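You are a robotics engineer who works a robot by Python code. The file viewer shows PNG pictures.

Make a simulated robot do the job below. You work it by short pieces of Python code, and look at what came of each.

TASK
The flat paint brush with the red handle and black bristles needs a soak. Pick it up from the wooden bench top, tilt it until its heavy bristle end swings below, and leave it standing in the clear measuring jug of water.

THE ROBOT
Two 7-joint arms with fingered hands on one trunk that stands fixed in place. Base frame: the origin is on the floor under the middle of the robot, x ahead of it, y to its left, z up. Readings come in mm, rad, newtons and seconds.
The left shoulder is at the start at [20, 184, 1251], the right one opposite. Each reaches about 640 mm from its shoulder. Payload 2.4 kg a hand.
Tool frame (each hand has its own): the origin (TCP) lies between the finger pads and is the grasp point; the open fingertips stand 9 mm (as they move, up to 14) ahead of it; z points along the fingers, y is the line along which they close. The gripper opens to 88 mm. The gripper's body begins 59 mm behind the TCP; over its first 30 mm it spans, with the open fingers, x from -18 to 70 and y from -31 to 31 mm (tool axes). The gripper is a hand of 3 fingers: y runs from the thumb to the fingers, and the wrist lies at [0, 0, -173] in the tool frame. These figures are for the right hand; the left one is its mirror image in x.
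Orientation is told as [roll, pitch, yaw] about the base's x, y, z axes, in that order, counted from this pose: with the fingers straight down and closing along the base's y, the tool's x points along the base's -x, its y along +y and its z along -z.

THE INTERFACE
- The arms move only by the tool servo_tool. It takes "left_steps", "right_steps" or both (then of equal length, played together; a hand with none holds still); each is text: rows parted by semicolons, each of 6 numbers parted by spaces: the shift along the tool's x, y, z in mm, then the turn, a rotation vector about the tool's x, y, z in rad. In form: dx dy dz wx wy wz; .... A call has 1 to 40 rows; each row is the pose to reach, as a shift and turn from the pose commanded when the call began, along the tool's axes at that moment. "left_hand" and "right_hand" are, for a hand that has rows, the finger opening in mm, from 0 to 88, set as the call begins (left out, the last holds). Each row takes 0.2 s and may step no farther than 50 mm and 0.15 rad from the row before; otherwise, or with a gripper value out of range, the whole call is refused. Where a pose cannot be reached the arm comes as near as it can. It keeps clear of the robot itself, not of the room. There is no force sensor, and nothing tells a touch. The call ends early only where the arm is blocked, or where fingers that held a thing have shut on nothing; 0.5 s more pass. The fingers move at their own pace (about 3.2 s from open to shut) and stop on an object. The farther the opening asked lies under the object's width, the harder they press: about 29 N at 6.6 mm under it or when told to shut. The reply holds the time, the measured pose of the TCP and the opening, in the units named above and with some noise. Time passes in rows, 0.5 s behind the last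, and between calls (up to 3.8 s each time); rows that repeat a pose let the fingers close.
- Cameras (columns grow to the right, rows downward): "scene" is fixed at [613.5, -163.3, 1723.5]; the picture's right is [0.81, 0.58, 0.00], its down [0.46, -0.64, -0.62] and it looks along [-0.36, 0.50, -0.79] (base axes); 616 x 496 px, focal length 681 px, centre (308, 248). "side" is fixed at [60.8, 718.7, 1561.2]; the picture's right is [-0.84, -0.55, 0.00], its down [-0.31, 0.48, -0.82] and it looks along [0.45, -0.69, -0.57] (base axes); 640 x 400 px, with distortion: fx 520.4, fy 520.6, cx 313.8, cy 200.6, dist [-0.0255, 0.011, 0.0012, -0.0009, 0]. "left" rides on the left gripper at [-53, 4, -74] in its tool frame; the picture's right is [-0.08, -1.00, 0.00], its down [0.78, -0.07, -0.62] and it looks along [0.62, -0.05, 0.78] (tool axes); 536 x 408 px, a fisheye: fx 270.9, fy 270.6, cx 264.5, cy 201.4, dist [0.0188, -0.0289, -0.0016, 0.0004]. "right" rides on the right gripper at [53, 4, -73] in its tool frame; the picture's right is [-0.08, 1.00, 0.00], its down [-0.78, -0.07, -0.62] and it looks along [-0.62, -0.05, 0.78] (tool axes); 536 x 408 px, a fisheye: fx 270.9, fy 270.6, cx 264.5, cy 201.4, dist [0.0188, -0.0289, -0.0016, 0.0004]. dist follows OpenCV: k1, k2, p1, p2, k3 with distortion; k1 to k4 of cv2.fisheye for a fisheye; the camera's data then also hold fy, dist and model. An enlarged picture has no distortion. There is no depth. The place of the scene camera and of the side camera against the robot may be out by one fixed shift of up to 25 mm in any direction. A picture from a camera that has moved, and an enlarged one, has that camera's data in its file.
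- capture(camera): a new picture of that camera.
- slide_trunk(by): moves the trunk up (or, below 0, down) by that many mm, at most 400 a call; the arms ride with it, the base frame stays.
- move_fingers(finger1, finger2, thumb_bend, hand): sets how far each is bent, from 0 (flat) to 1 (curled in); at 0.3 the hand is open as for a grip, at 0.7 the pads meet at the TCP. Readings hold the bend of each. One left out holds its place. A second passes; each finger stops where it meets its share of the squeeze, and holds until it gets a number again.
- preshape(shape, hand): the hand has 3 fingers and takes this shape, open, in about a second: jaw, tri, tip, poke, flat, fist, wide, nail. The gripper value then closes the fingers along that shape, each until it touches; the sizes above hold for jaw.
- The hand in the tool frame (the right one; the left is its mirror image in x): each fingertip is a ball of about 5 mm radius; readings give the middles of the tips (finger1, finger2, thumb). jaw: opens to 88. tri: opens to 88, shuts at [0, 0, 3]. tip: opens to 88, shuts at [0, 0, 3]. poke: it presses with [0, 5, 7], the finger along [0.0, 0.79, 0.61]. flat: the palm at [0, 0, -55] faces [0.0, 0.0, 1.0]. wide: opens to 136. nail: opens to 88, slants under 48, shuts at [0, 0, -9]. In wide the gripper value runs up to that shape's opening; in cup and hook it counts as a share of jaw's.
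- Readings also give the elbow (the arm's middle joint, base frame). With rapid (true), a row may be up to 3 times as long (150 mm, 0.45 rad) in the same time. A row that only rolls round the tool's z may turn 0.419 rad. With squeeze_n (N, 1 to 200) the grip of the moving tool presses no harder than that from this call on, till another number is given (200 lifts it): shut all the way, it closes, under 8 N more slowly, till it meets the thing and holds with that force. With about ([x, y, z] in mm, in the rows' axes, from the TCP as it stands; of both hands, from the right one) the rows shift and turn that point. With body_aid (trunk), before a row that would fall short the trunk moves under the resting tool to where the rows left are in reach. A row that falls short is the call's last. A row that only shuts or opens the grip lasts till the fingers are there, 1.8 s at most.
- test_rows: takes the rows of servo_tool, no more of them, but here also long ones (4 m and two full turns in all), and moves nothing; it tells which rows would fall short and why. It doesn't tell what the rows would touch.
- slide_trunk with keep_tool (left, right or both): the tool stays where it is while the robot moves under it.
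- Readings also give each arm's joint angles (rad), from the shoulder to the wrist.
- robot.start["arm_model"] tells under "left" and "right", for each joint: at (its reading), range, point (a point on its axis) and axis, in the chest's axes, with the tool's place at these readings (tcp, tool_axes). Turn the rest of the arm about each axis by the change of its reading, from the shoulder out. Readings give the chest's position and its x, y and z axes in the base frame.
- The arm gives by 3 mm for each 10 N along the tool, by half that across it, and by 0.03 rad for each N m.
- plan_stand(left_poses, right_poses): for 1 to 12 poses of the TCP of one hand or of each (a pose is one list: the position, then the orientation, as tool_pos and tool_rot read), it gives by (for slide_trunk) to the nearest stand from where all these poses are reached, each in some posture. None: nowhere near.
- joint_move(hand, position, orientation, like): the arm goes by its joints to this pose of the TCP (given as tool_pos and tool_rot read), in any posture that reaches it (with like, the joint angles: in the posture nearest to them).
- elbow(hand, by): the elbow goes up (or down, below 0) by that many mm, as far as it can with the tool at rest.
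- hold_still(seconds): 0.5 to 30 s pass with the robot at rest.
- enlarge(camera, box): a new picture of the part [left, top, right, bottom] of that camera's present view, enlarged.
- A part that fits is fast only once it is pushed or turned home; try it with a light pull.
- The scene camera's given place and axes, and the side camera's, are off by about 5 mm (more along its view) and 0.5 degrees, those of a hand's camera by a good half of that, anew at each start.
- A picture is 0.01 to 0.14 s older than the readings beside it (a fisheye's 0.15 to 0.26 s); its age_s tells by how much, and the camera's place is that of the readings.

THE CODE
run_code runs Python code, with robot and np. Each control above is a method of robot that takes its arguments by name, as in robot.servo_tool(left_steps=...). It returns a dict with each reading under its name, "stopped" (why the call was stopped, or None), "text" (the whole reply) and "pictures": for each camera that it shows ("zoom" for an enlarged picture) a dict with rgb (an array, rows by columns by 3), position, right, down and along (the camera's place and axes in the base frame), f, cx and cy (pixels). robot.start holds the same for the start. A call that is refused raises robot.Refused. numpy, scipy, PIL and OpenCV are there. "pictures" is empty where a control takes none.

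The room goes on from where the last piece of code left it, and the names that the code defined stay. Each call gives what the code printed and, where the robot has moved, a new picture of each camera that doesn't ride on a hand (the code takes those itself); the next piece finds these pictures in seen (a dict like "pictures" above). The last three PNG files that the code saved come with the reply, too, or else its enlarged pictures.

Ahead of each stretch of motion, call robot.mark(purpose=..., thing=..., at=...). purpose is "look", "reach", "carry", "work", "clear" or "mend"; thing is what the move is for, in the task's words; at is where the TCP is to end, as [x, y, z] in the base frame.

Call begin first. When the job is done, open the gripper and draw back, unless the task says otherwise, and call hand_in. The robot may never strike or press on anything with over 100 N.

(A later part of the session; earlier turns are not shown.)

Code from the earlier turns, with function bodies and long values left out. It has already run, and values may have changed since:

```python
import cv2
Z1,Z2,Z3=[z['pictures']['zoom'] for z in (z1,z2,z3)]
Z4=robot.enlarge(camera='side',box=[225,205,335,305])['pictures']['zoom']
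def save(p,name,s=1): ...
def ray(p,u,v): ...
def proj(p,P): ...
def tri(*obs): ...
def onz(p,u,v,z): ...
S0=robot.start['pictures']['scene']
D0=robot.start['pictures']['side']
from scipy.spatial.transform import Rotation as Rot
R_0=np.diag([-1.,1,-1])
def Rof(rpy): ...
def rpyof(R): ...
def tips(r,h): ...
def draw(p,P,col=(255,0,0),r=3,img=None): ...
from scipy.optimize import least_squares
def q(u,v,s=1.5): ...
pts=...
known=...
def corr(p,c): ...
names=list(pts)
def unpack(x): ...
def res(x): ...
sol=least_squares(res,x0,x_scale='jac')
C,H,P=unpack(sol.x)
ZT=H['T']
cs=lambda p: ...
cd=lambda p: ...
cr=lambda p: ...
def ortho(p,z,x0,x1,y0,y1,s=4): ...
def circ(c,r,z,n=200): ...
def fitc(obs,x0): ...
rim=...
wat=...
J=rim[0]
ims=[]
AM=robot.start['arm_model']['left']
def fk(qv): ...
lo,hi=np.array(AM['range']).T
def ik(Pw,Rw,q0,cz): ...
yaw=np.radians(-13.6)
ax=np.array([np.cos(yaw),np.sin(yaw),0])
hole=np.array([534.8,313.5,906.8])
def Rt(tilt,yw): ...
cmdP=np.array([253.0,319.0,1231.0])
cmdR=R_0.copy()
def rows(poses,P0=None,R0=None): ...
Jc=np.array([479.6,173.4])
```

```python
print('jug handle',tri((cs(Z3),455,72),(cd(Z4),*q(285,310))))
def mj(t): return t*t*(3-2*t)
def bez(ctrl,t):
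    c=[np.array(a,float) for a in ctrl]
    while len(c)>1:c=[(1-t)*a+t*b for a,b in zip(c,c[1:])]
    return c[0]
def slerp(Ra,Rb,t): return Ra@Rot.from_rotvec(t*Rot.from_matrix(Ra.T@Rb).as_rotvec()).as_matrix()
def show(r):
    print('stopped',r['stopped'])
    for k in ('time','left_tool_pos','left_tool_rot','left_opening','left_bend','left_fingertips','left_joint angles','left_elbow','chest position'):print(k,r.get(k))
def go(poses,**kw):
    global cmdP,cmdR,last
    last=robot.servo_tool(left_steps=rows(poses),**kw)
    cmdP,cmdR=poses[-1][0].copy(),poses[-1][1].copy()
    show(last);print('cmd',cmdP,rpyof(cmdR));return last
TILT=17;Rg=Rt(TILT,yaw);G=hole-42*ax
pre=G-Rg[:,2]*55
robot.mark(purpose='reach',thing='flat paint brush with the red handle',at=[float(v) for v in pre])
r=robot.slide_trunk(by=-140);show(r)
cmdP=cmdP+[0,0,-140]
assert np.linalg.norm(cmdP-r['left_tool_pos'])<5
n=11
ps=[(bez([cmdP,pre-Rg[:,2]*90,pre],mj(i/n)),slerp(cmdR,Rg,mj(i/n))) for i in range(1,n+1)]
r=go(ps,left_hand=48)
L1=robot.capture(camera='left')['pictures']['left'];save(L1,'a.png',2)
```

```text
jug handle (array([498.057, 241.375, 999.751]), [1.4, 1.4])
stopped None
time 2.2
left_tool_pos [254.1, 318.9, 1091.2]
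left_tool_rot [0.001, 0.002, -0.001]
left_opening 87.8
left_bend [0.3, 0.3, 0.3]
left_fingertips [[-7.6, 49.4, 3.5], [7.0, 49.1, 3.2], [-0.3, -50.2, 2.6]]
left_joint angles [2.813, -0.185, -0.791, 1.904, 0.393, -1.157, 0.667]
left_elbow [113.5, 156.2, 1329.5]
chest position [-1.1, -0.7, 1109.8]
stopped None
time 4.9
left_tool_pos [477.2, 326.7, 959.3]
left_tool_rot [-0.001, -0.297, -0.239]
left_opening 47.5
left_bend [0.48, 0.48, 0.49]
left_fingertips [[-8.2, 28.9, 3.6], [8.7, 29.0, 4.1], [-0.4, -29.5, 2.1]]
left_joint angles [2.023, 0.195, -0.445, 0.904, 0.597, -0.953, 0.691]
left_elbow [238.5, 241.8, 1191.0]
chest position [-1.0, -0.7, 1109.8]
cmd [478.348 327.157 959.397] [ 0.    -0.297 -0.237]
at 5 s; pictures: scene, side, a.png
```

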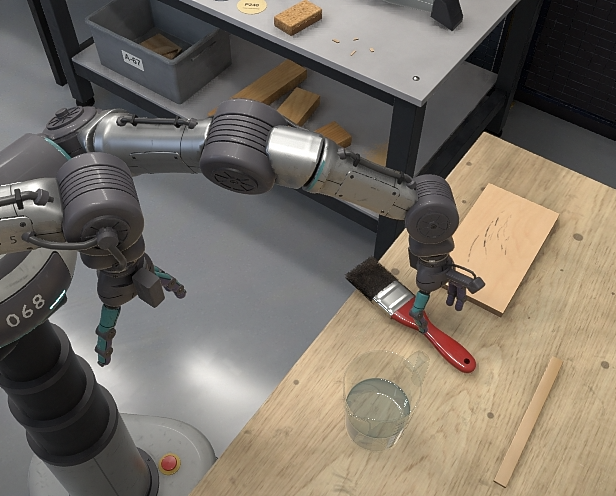

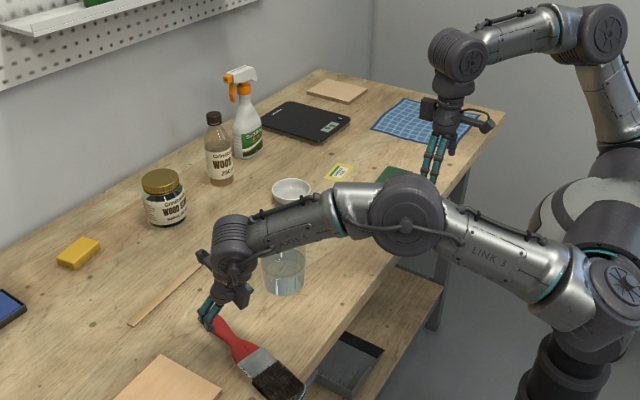

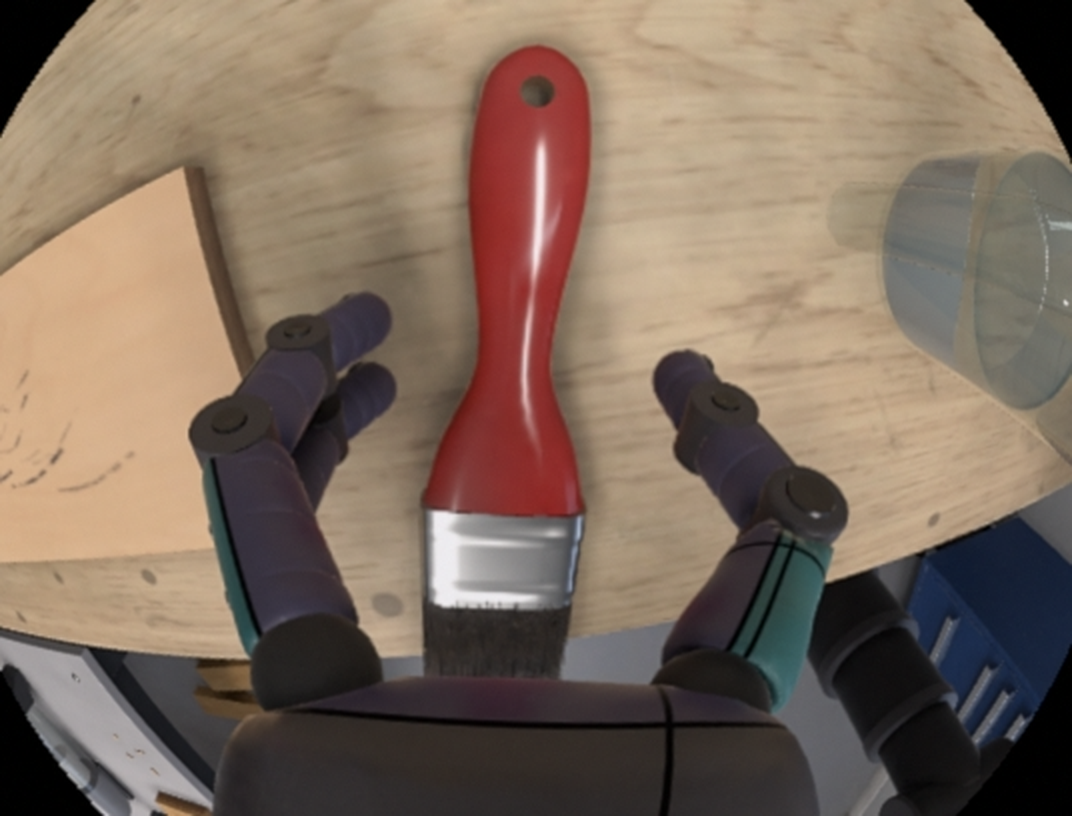

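```python
T1=tips(r,'left')
F5=robot.enlarge(camera='scene',box=[390,265,493,348])['pictures']['zoom']
F6=robot.enlarge(camera='side',box=[165,285,272,352])['pictures']['zoom']
save(draw(cs(F5),T1),'a.png',1.5);save(draw(cd(F6),T1),'b.png',1.5)
print(proj(cs(F5),T1)*1.5,proj(cd(F6),T1)*1.5)
PD=dict(zip(names,P))
im=draw(L1,T1,r=2);im=draw(L1,[PD[k] for k in('hole','b2','k3','k4','k5')]+[G],col=(0,255,0),r=2,img=im);save(im,'c.png',2)
print(proj(L1,T1)*2,proj(L1,[PD[k] for k in('hole','b2','k3','k4','k5')])*2)
```

```text
[[613.402 374.605]
 [526.521 325.987]
 [301.496 564.186]] [[373.163 313.032]
 [429.832 387.867]
 [677.984 167.831]]
[[363.609 315.482]
 [371.883 393.274]
 [695.258 381.873]] [[541.996  81.358]
 [179.47  161.028]
 [134.089  92.793]
 [145.528 577.264]
 [ 55.474 577.5  ]]
at 5 s; pictures: a.png, b.png, c.png
```

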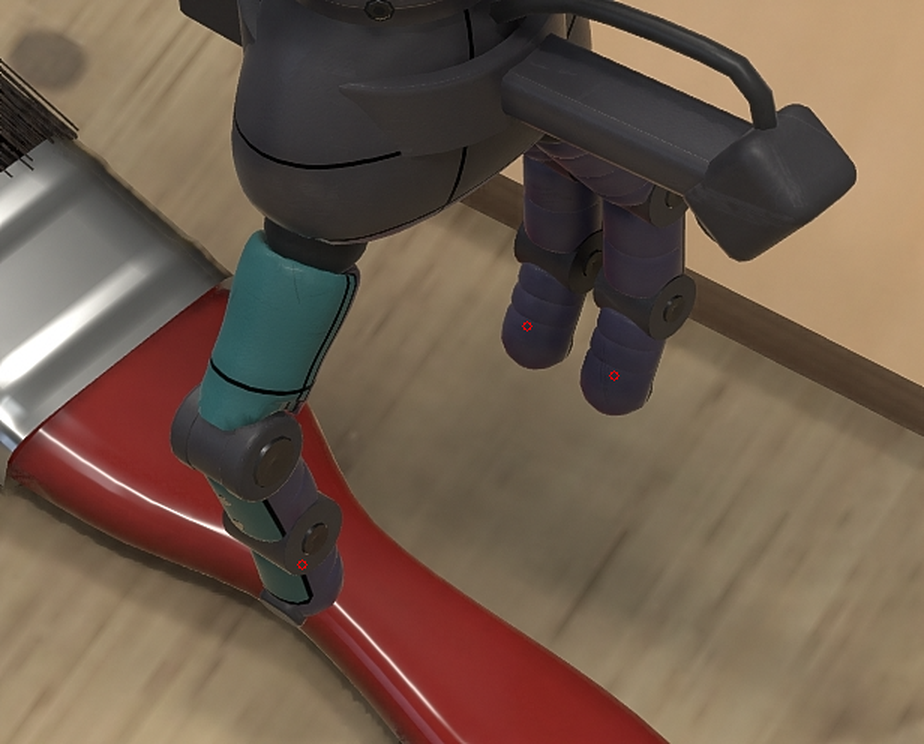

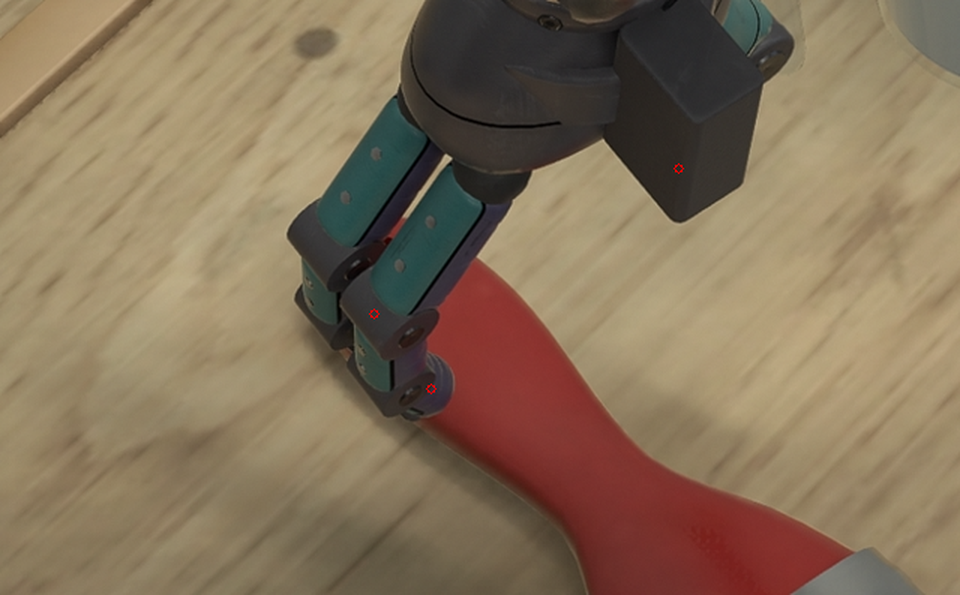

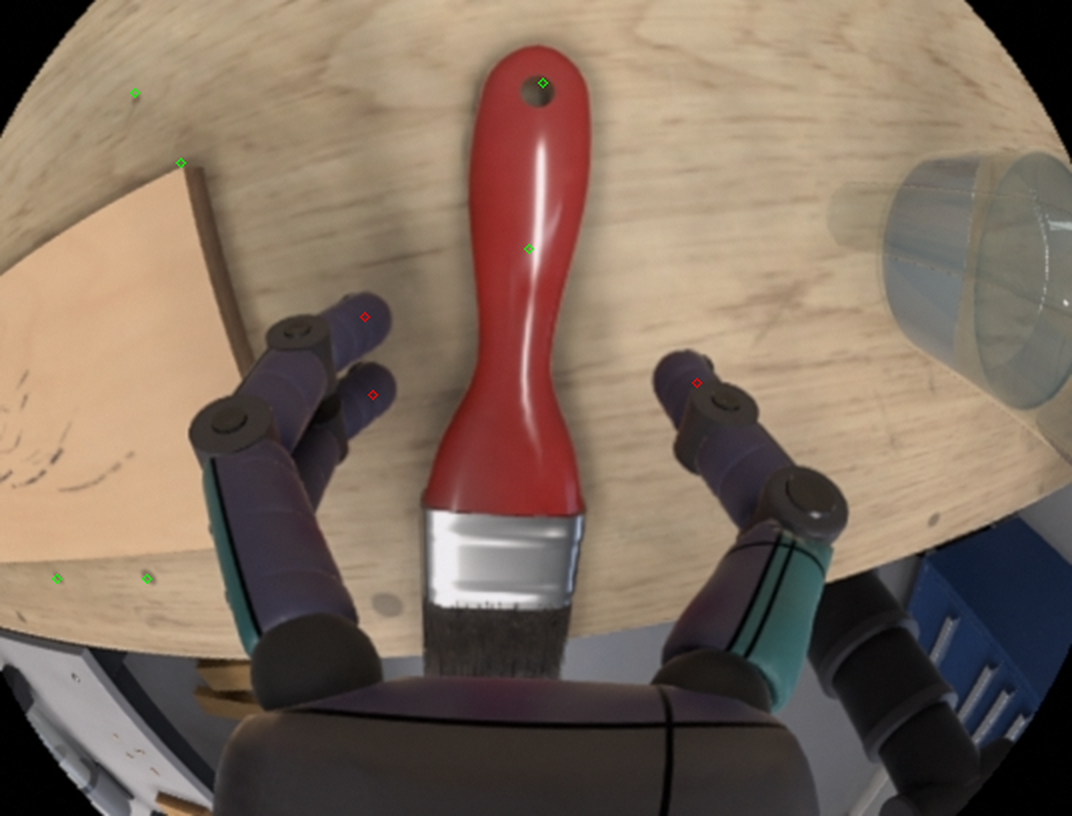

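```python
known2=known+[('s',F5,q(615,381),T1[0]),('s',F5,q(535,336),T1[1]),('s',F5,q(309,581),T1[2]),('d',F6,q(424,386),T1[1]),
 ('l',L1,q(364,318,2),T1[0]),('l',L1,q(372,387,2),T1[1]),('l',L1,q(682,378,2),T1[2])]
pts2={k:(h,list(o)) for k,(h,o) in pts.items()}
for k,uv in dict(hole=(537,91),b2=(184,167),k3=(135,99),k4=(149,577),k5=(58,578)).items():pts2[k][1].append(('l',L1,q(*uv,2)))
def res2(x):
    C,H,P=unpack(x[:-6]);C['l']=x[-6:];r=list(x[:3]/12)
    for i,s in((3,1),(9,1),(15,.55),(len(x)-6,.55)): r+=list(x[i:i+3]/(3.5*s))+list(x[i+3:i+6]/(.006*s))
    for n,Pn in zip(names,P):
        h,obs=pts2[n]
        if h:r.append((Pn[2]-H[h])/.2)
        for c,p,uv in obs:r+=list((proj(corr(p,C[c]),Pn)[0]-uv)/.7)
    for c,p,uv,Pn in known2:r+=list((proj(corr(p,C[c]),Pn)[0]-uv)/(3 if c=='l' else 5))
    return np.array(r)
sol2=least_squares(res2,np.r_[sol.x,np.zeros(6)],x_scale='jac');C,H,P=unpack(sol2.x[:-6]);C['l']=sol2.x[-6:]
PD=dict(zip(names,P));print(sol2.cost,C,H,PD['hole'])
print(np.sqrt(np.diag(np.linalg.inv(sol2.jac.T@sol2.jac)))[21])
cl=corr(L1,C['l']);zc=PD['hole'][2]-6
for a,b in (((480,100),(589,108)),((470,180),(588,188)),((474,250),(573,257)),((479,340),(552,345)),((424,505),(584,513))):
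    A,B=onz(cl,*q(*a,2),zc),onz(cl,*q(*b,2),zc);print((A+B)/2,np.linalg.norm(A-B))
```

```text
22.749518506864348 {'s': array([ 1.588, -3.78 , -9.476,  0.003, -0.002, -0.001]), 'd': array([ 1.472, -2.813, -6.398,  0.   , -0.001, -0.003]), 'r': array([ 1.719,  0.038, -1.241,  0.   ,  0.002, -0.002]), 'l': array([ 0.287, -0.874,  3.069, -0.   ,  0.   , -0.   ])} {'T': np.float64(899.4424213184401), 'B': np.float64(911.478413370492), 'S': np.float64(903.8364105224266)} [533.484 313.958 913.59 ]
1.038399137575824
[531.397 314.749 907.59 ] 27.499952608245348
[510.803 319.42  907.59 ] 30.039429859747795
[493.063 323.702 907.59 ] 25.684677218450265
[469.666 329.691 907.59 ] 19.715269448734016
[418.193 341.977 907.59 ] 49.580277652976626
at 5 s; pictures: none, as the robot has not moved
```

```python
ZT=H['T']
G=np.array([496.0,323.0,907.6]);Pg=np.r_[(G-Rg[:,2]*3.3)[:2],911.3]
robot.mark(purpose='reach',thing='flat paint brush with the red handle',at=[float(v) for v in Pg])
P0=cmdP.copy();n=5
r=go([(P0+(Pg-P0)*mj(i/n),Rg) for i in range(1,n+1)],left_hand=42)
assert r['stopped'] is None and np.linalg.norm(np.array(r['left_tool_pos'])-Pg)<3.5
r=go([(Pg,Rg)],left_hand=0)
rG=r
L2=robot.capture(camera='left')['pictures']['left'];save(L2,'a.png',2)
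F7=robot.enlarge(camera='scene',box=[380,295,483,378])['pictures']['zoom'];save(F7,'b.png',1.5)
F8=robot.enlarge(camera='side',box=[165,285,272,352])['pictures']['zoom'];save(F8,'c.png',1.5)
```

```text
stopped None
time 6.2
left_tool_pos [495.7, 322.3, 911.4]
left_tool_rot [-0.001, -0.297, -0.238]
left_opening 41.7
left_bend [0.51, 0.51, 0.5]
left_fingertips [[-8.2, 25.5, 3.3], [7.7, 25.8, 2.9], [0.2, -27.5, 2.7]]
left_joint angles [1.785, 0.23, -0.408, 0.63, 0.609, -0.972, 0.764]
left_elbow [251.2, 245.8, 1138.5]
chest position [-1.4, -0.8, 1109.8]
cmd [495.062 323.227 911.3  ] [ 0.    -0.297 -0.237]
stopped None
time 9.9
left_tool_pos [496.0, 322.4, 911.3]
left_tool_rot [0.001, -0.297, -0.238]
left_opening 23.6
left_bend [0.6, 0.62, 0.59]
left_fingertips [[-8.5, 15.3, 2.8], [8.1, 14.9, 3.4], [0.1, -16.3, 2.8]]
left_joint angles [1.785, 0.23, -0.408, 0.63, 0.609, -0.972, 0.763]
left_elbow [251.2, 245.8, 1138.5]
chest position [-1.2, -0.8, 1109.7]
cmd [495.062 323.227 911.3  ] [ 0.    -0.297 -0.237]
at 10 s; pictures: scene, side, a.png, b.png, c.png
```

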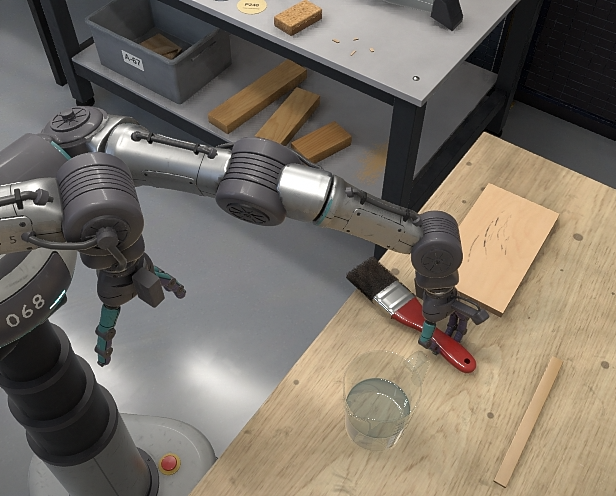

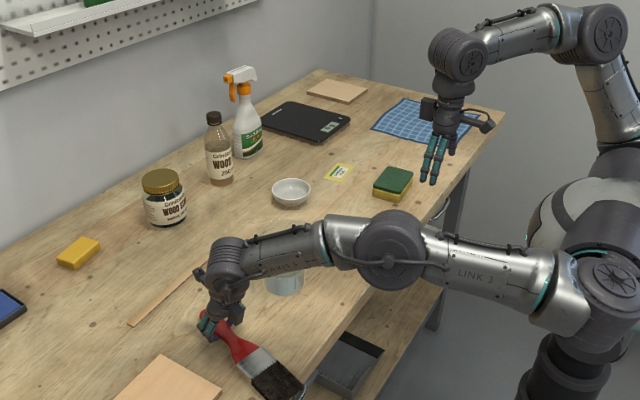

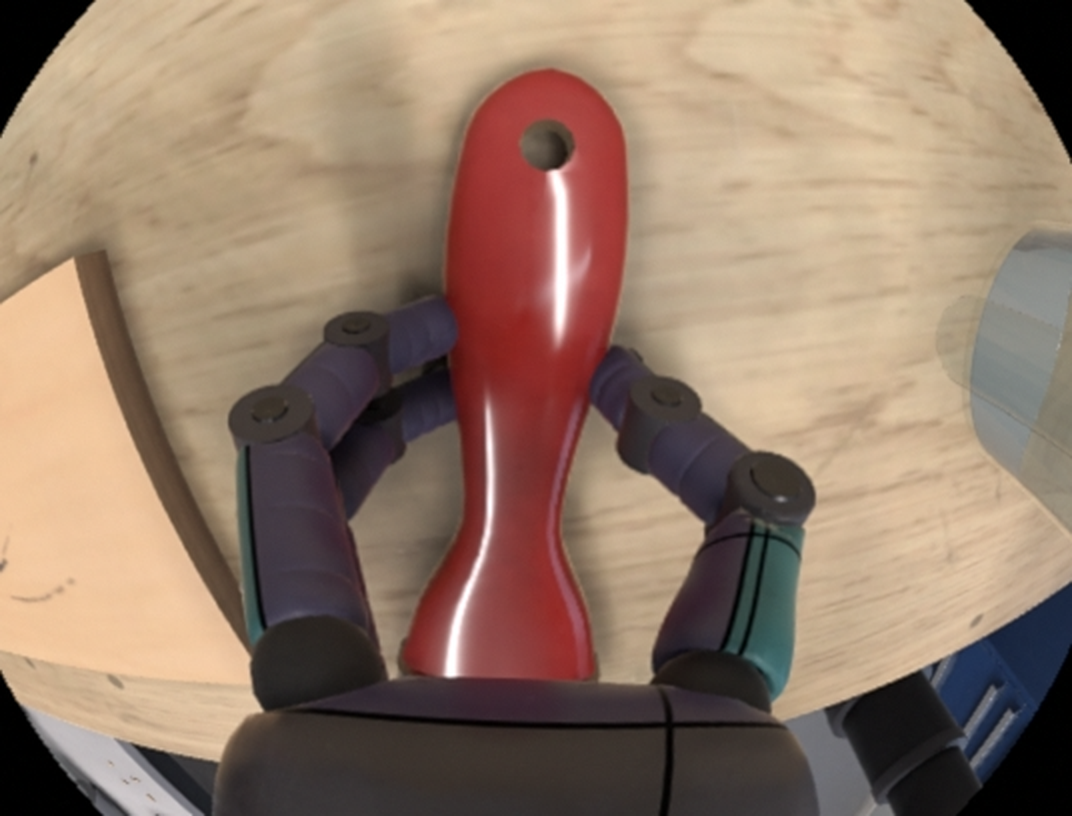

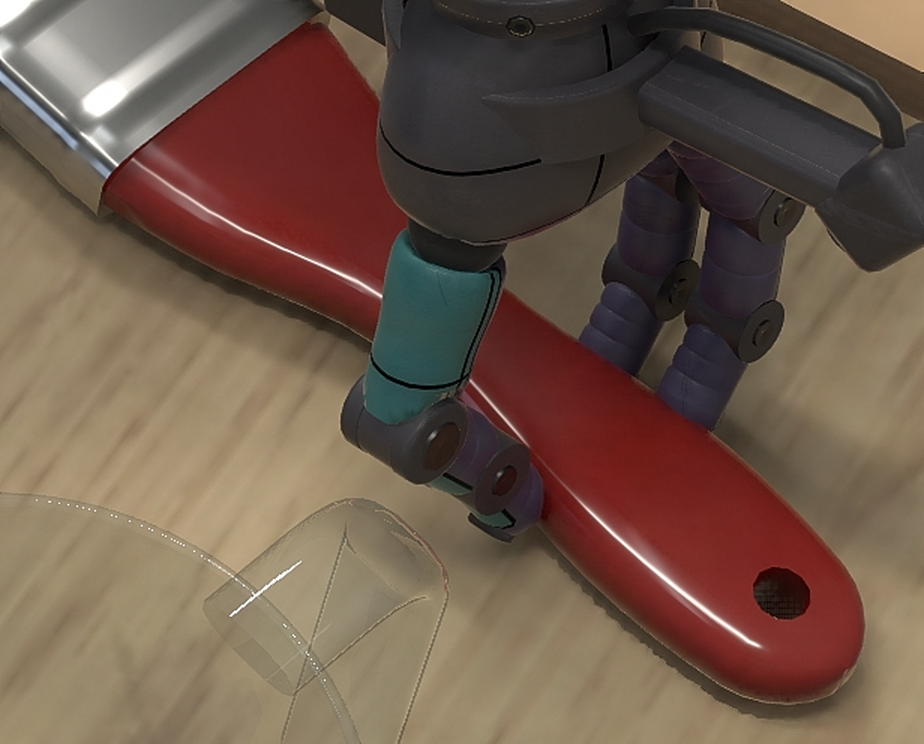

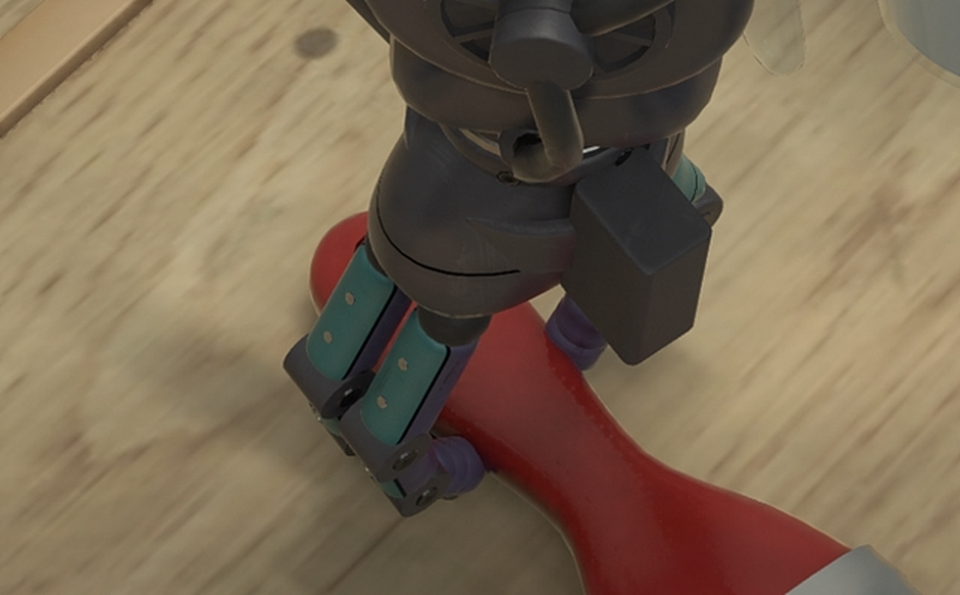

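```python
P1=Pg+[0,0,55]
robot.mark(purpose='carry',thing='flat paint brush with the red handle',at=[float(v) for v in P1])
n=6
r=go([(Pg+(P1-Pg)*mj(i/n),Rg) for i in range(1,n+1)])
L3=robot.capture(camera='left')['pictures']['left'];save(L3,'a.png',2)
F9=robot.enlarge(camera='scene',box=[320,220,500,380])['pictures']['zoom'];save(F9,'b.png',1.5)
F10=robot.enlarge(camera='side',box=[150,270,330,400])['pictures']['zoom'];save(F10,'c.png',1.5)
```

```text
stopped None
time 11.5
left_tool_pos [495.6, 323.3, 966.2]
left_tool_rot [-0.001, -0.299, -0.237]
left_opening 22.5
left_bend [0.6, 0.61, 0.59]
left_fingertips [[-8.5, 15.3, 2.8], [7.8, 14.9, 4.4], [0.1, -16.3, 2.8]]
left_joint angles [1.918, 0.218, -0.442, 0.651, 0.571, -1.077, 0.794]
left_elbow [244.7, 247.8, 1168.8]
chest position [-0.9, -0.7, 1109.7]
cmd [495.062 323.227 966.3  ] [ 0.    -0.297 -0.237]
at 12 s; pictures: scene, side, a.png, b.png, c.png
```

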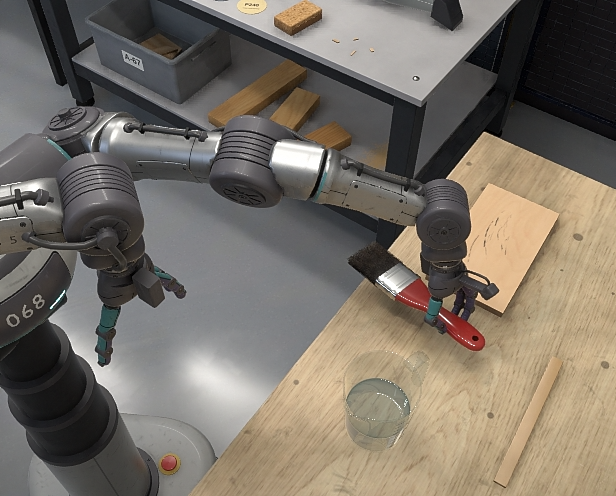

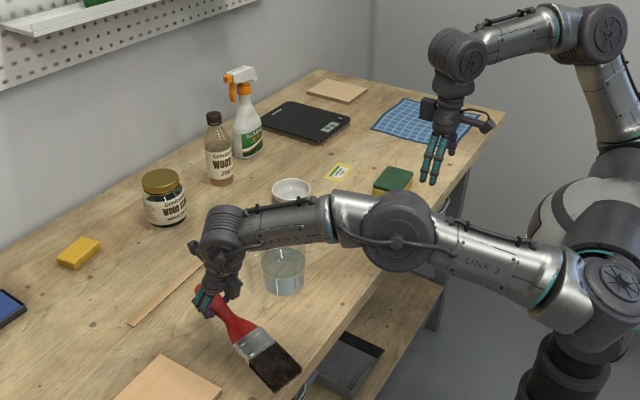

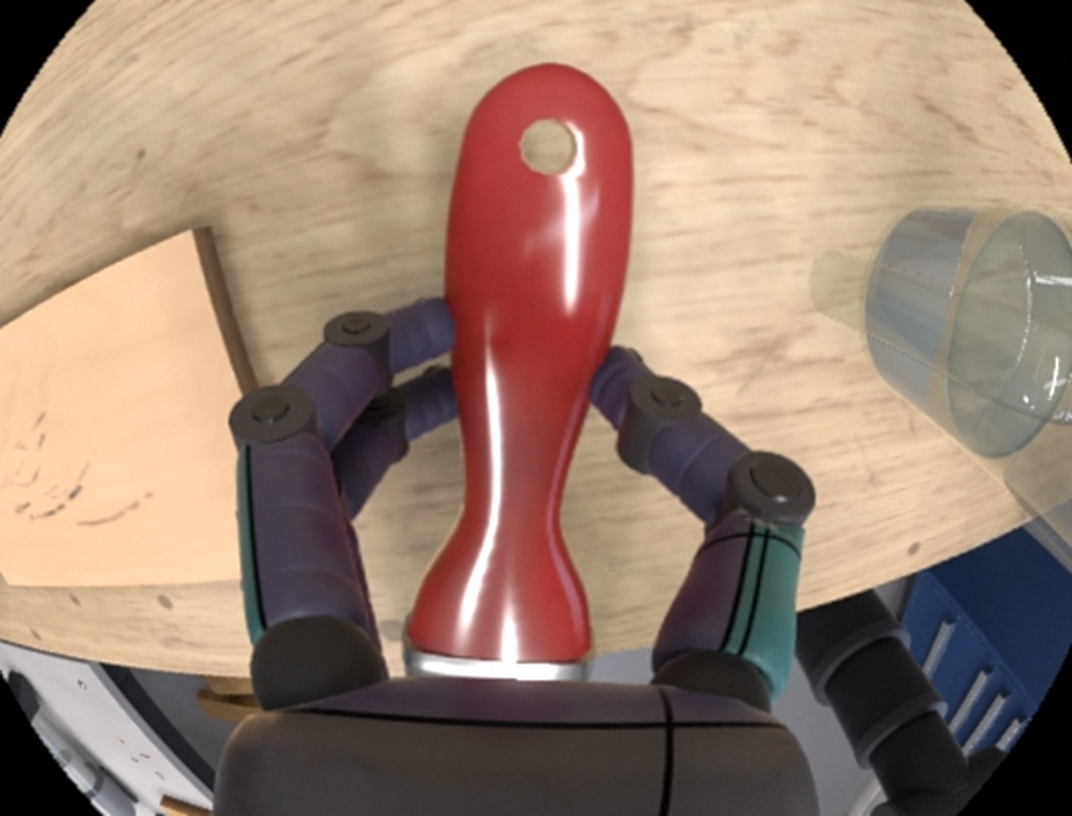

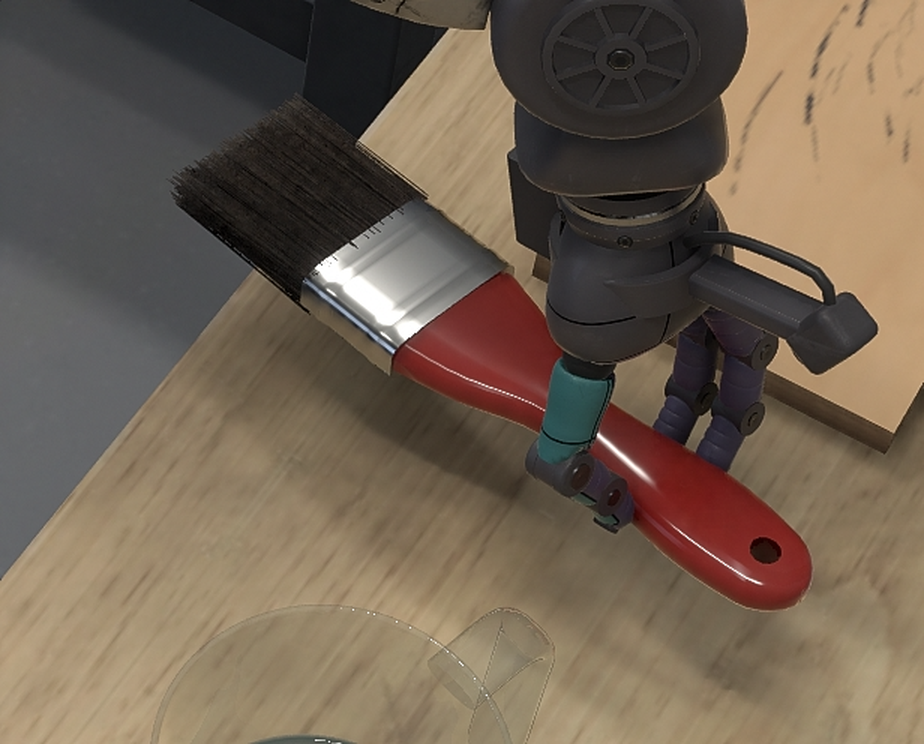

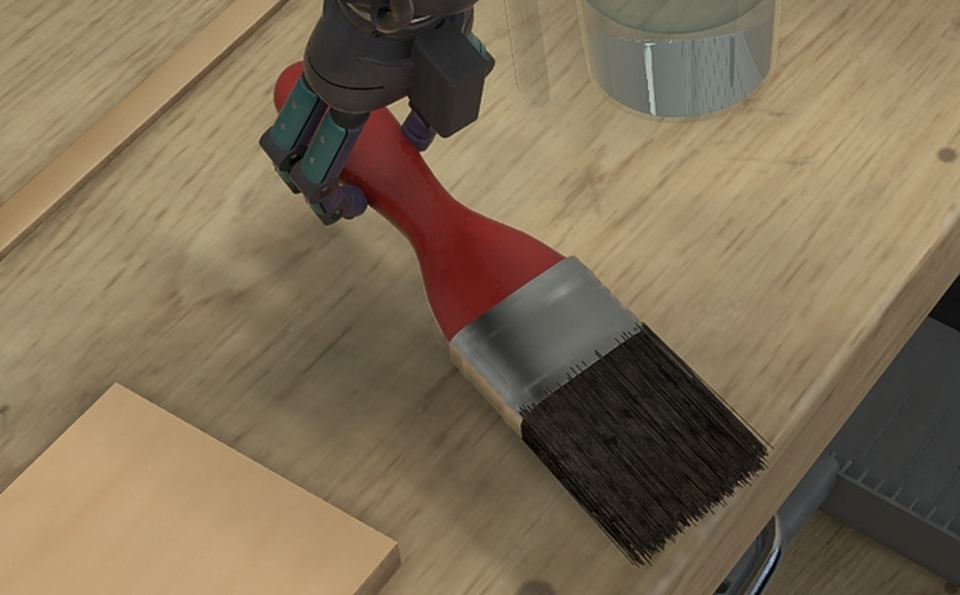

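```python
a=cs(F9);b=cd(F10)
fe={'fh+':tri((a,*q(507,271)),(b,*q(451,339))),'fh-':tri((a,*q(402,345)),(b,*q(567,257))),
'fb+':tri((a,*q(420,197)),(b,*q(523,410))),'fb-':tri((a,*q(309,274)),(b,*q(640,324))),
't+':tri((a,*q(298,96)),(b,*q(640,562))),'t-':tri((a,*q(173,184)),(b,*q(770,455)))}
for k,v in fe.items():print(k,v)
hl=tri((a,*q(765,550)),(corr(L3,C['l']),*q(548,147,2)));print(hl)
tipc=(fe['t+'][0]+fe['t-'][0])/2;fh=(fe['fh+'][0]+fe['fh-'][0])/2
d=hl[0]-tipc;print(d/np.linalg.norm(d),np.degrees(np.arcsin(d[2]/np.linalg.norm(d))),np.degrees(np.arctan2(d[1],d[0])),np.linalg.norm(d))
print('tip in tool',Rg.T@(tipc-cmdP))
rim=fitc([(cs(Z3),[(149,170),(165,115),(200,82),(250,61),(300,58),(350,70),(400,102),(440,160),(448,205),(435,260),(400,303),(350,325)]),(cd(Z4),[q(*a) for a in [(331,190),(345,145),(380,113),(430,92),(470,83),(350,232),(520,280),(560,270),(620,238)]])],[480,175,50,1030]);print(rim)
# box on the hand: outer face corners, in the plane y=+-w
def intool(p,uv,r,yy):
    R=Rof(r['left_tool_rot']);o,d=ray(p,*uv);o=R.T@(o-r['left_tool_pos']);d=R.T@d;return o+d*(yy-o[1])/d[1]
for w in (8,10,12):
    print(w,[intool(cd(F8),q(*uv),rG,s*w) for uv,s in (((648,274),1),((710,222),-1),((636,364),1),((694,320),-1))])
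```

```text
fh+ (array([427.407, 364.73 , 958.34 ]), [1.0, 1.0])
fh- (array([416.108, 321.205, 962.   ]), [0.1, 0.1])
fb+ (array([392.159, 373.451, 957.644]), [0.5, 0.5])
fb- (array([380.792, 328.678, 959.724]), [0.5, 0.5])
t+ (array([336.776, 391.809, 947.037]), [1.1, 1.1])
t- (array([324.852, 340.386, 947.799]), [0.6, 0.6])
(array([532.747, 314.587, 971.358]), [0.0, 0.0])
[ 0.963 -0.246  0.114] 6.55310411108286 -14.310202709679208 209.76976406844176
tip in tool [167.828   3.047 -31.565]
(array([ 478.504,  173.744,   44.983, 1008.632]), np.float64(0.7329696660181071))
8 [array([  38.836,    8.   , -101.254]), array([ 34.964,  -8.   , -96.104]), array([ 39.948,   8.   , -73.312]), array([ 35.868,  -8.   , -65.026])]
10 [array([  40.775,   10.   , -106.123]), array([ 33.105, -10.   , -91.47 ]), array([ 41.879,  10.   , -78.385]), array([ 34.016, -10.   , -60.177])]
12 [array([  42.714,   12.   , -110.991]), array([ 31.247, -12.   , -86.835]), array([ 43.81 ,  12.   , -83.458]), array([ 32.164, -12.   , -55.327])]
at 12 s; pictures: none, as the robot has not moved
```

```python
Jc=rim[0][:2];ZR=rim[0][3]
tipT=Rg.T@(tipc-cmdP)
yaw2=np.radians(-17);R2=Rt(99,yaw2)
P2=np.r_[Jc,ZR+28]-R2@tipT;print(P2)
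n=22;ps=[]
for i in range(1,n+1):
    s=mj(i/n);sr=mj(min(1,i/n/0.85))
    ps.append((bez([cmdP,cmdP+[-10,0,160],np.r_[P2[0],320,P2[2]+22],P2],s),slerp(Rg,R2,sr)))
qq=np.array(r['left_joint angles']);pp,RR=cmdP,cmdR
for p,R in ps:
    t=p+R@tipT;qq,e=ik(p,R,qq,1110)
    print(p.round(),t.round(),round(np.linalg.norm(t[:2]-Jc)),round(np.linalg.norm(p-pp)),round(Rot.from_matrix(RR.T@R).magnitude(),3),qq.round(2));pp,RR=p,R
print(robot.test_rows(left_steps=rows(ps))['text'])
```

```text
[ 482.321  169.391 1207.331]
[495. 323. 969.] [331. 366. 948.] 242 3 0.012 [ 1.94  0.21 -0.44  0.69  0.57 -1.06  0.78]
[494. 323. 977.] [331. 366. 951.] 242 8 0.034 [ 2.    0.21 -0.43  0.77  0.58 -1.01  0.75]
[494. 323. 990.] [332. 366. 955.] 242 13 0.053 [ 2.07  0.21 -0.42  0.87  0.6  -0.95  0.69]
[ 493.  323. 1007.] [334. 365. 960.] 240 17 0.07 [ 2.16  0.22 -0.39  0.98  0.62 -0.88  0.63]
[ 491.  323. 1026.] [337. 364. 966.] 237 20 0.084 [ 2.26  0.25 -0.37  1.08  0.65 -0.81  0.56]
[ 490.  322. 1048.] [343. 362. 972.] 233 22 0.095 [ 2.36  0.28 -0.33  1.17  0.68 -0.73  0.49]
[ 489.  321. 1070.] [350. 359. 979.] 226 23 0.104 [ 2.45  0.32 -0.29  1.26  0.71 -0.65  0.41]
[ 488.  318. 1093.] [359. 355. 987.] 217 23 0.11 [ 2.54  0.38 -0.24  1.34  0.74 -0.57  0.32]
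[ 487.  315. 1115.] [371. 348. 995.] 205 23 0.114 [ 2.63  0.46 -0.17  1.41  0.77 -0.48  0.23]
[ 486.  310. 1136.] [ 384.  340. 1002.] 191 21 0.115 [ 2.7   0.55 -0.09  1.48  0.79 -0.38  0.13]
[ 485.  303. 1155.] [ 399.  329. 1010.] 175 20 0.113 [ 2.75  0.66  0.02  1.54  0.8  -0.26  0.02]
[ 484.  294. 1171.] [ 414.  316. 1017.] 156 19 0.109 [ 2.77  0.8   0.17  1.6   0.77 -0.13 -0.07]
[ 484.  282. 1185.] [ 428.  300. 1024.] 136 18 0.102 [ 2.79  0.74  0.1   1.66  1.7  -0.23 -0.94]
[ 483.  269. 1195.] [ 443.  283. 1030.] 115 17 0.092 [ 2.8   0.64  0.03  1.72  2.02 -0.4  -1.17]
[ 483.  254. 1203.] [ 455.  265. 1034.] 94 17 0.08 [ 2.79  0.58  0.01  1.76  2.19 -0.54 -1.29]
[ 483.  238. 1207.] [ 465.  246. 1038.] 73 17 0.065 [ 2.77  0.53  0.02  1.81  2.32 -0.65 -1.38]
[ 482.  221. 1210.] [ 473.  227. 1039.] 54 17 0.048 [ 2.75  0.49  0.04  1.84  2.42 -0.74 -1.45]
[ 482.  206. 1210.] [ 478.  210. 1040.] 36 16 0.027 [ 2.73  0.44  0.06  1.87  2.5  -0.8  -1.49]
[ 482.  191. 1210.] [ 479.  196. 1039.] 22 14 0.006 [ 2.72  0.4   0.08  1.89  2.56 -0.83 -1.52]
[ 482.  180. 1209.] [ 479.  184. 1038.] 10 12 0.0 [ 2.71  0.36  0.1   1.9   2.61 -0.85 -1.54]
[ 482.  172. 1208.] [ 479.  176. 1037.] 3 8 0.0 [ 2.71  0.34  0.11  1.91  2.65 -0.86 -1.55]
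[ 482.  169. 1207.] [ 479.  174. 1037.] 0 3 0.0 [ 2.71  0.33  0.12  1.91  2.66 -0.86 -1.55]
every row is in reach
left fingertips at the last pose, as now bent (base frame): [[489.0, 184.0, 1216.0], [492.0, 182.0, 1200.0], [480.0, 153.0, 1208.0]]
at 12 s; pictures: scene, side
```

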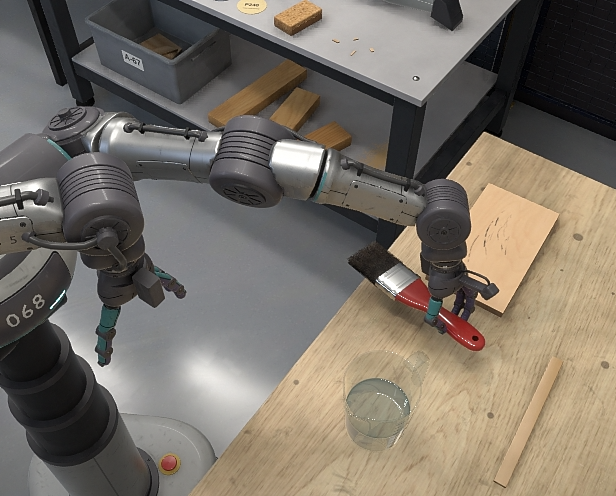

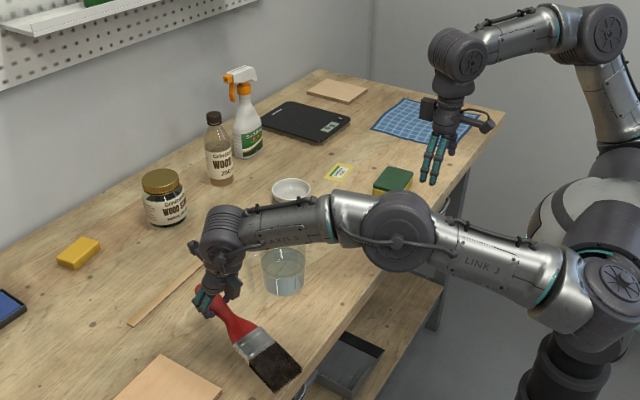

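```python
def mkpath(yw,n=22,ymid=320,tilt=99):
    R2=Rt(tilt,np.radians(yw));P2=np.r_[Jc,ZR+28]-R2@tipT;ps=[]
    for i in range(1,n+1):
        s=mj(i/n);sr=mj(min(1,i/n/0.9))
        ps.append((bez([cmdP,cmdP+[-10,0,170],np.r_[P2[0],ymid,P2[2]+25],P2],s),Rt(TILT+(tilt-TILT)*sr,yaw+(np.radians(yw)-yaw)*mj(min(1,i/n/.6)))))
    return ps
def dik(ps,q0):
    qq=np.array(q0,float);out=[]
    for Pw,Rw in ps:
        for _ in range(3):
            p,R,_p=fk(qq);Jm=np.zeros((6,7))
            for j in range(7):
                q2=qq.copy();q2[j]+=1e-5;p2,R2_,_p=fk(q2);Jm[:,j]=np.r_[(p2-p)/200,Rot.from_matrix(R2_@R.T).as_rotvec()]/1e-5
            qq=qq+np.linalg.pinv(Jm)@np.r_[(Pw-p-[0,0,1110])/200,Rot.from_matrix(Rw@R.T).as_rotvec()]
        out.append(qq.copy())
    return np.array(out)
for yw,ym in ((-17,320),(-30,320),(-8,280),(0,280),(5,280)):
    ps=mkpath(yw,66,ym);Q=dik(ps,r['left_joint angles'])
    t=np.array([p+R@tipT for p,R in ps]);near=np.linalg.norm(t[:,:2]-Jc,axis=1)<110
    print(yw,ym,'max step',(np.abs(np.diff(Q,axis=0)).max(0)*3).round(2),'min|q6|',np.abs(Q[:,5]).min().round(2),'end',Q[-1].round(2),fk(Q[-1])[2][[3,5]].round().tolist(),'tipz near jug',t[near,2].min().round())
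```

```text
-17 320 max step [0.22 0.17 0.33 0.1  0.22 0.18 0.13] min|q6| 0.02 end [1.97 1.01 1.35 1.91 0.03 0.59 0.15] [[159.0, 373.0, 54.0], [319.0, 219.0, 70.0]] tipz near jug 1037.0
-30 320 max step [0.77 0.14 1.02 0.09 0.44 0.34 0.56] min|q6| 0.03 end [ 1.44  1.02  2.04  1.79  0.71  0.3  -0.76] [[164.0, 376.0, -7.0], [333.0, 254.0, 70.0]] tipz near jug 1037.0
-8 280 max step [0.1  0.16 0.2  0.11 0.16 0.19 0.11] min|q6| 0.03 end [2.3  0.85 0.93 1.95 0.   0.84 0.43] [[159.0, 350.0, 105.0], [314.0, 194.0, 70.0]] tipz near jug 1035.0
0 280 max step [0.1  0.14 0.16 0.11 0.14 0.21 0.09] min|q6| 0.0 end [2.47 0.65 0.69 1.95 0.1  1.02 0.61] [[161.0, 315.0, 145.0], [312.0, 171.0, 70.0]] tipz near jug 1034.0
5 280 max step [0.1  0.12 0.15 0.12 0.13 0.21 0.07] min|q6| 0.0 end [2.54 0.49 0.57 1.94 0.21 1.09 0.72] [[160.0, 285.0, 167.0], [313.0, 156.0, 70.0]] tipz near jug 1033.0
at 12 s; pictures: none, as the robot has not moved
```

```python
ps=mkpath(-8,22,280);yaw2=np.radians(-8)
t=robot.test_rows(left_steps=rows(ps))['text'];print(t);assert 'every row' in t
robot.mark(purpose='carry',thing='flat paint brush with the red handle',at=[float(v) for v in ps[-1][0]])
r=go(ps)
L4=robot.capture(camera='left')['pictures']['left'];save(L4,'a.png',2)
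def boxof(p,Ps,m=25):
    uv=proj(p,Ps);h,w=p['rgb'].shape[:2]
    return [int(max(0,uv[:,0].min()-m)),int(max(0,uv[:,1].min()-m)),int(min(w,uv[:,0].max()+m)),int(min(h,uv[:,1].max()+m))]
Ps=[cmdP+[0,0,50],np.r_[Jc,980]]
F11=robot.enlarge(camera='scene',box=boxof(S0,Ps,40))['pictures']['zoom'];save(F11,'b.png',1.5)
F12=robot.enlarge(camera='side',box=boxof(D0,Ps,15))['pictures']['zoom'];save(F12,'c.png',1.5)
```

```text
every row is in reach
left fingertips at the last pose, as now bent (base frame): [[487.0, 186.0, 1216.0], [490.0, 184.0, 1200.0], [483.0, 154.0, 1208.0]]
stopped None
time 16.4
left_tool_pos [483.3, 170.7, 1206.3]
left_tool_rot [-3.124, -1.414, 2.98]
left_opening 22.4
left_bend [0.61, 0.62, 0.59]
left_fingertips [[-8.5, 15.3, 2.8], [8.1, 14.8, 2.7], [-0.6, -16.9, 1.2]]
left_joint angles [2.283, 0.862, 0.958, 1.948, 0.007, 0.836, 0.41]
left_elbow [160.0, 351.5, 1208.8]
chest position [0.5, 0.2, 1109.5]
cmd [ 482.955  170.042 1207.331] [ 3.142 -1.414  3.002]
at 16 s; pictures: scene, side, a.png, b.png, c.png
```

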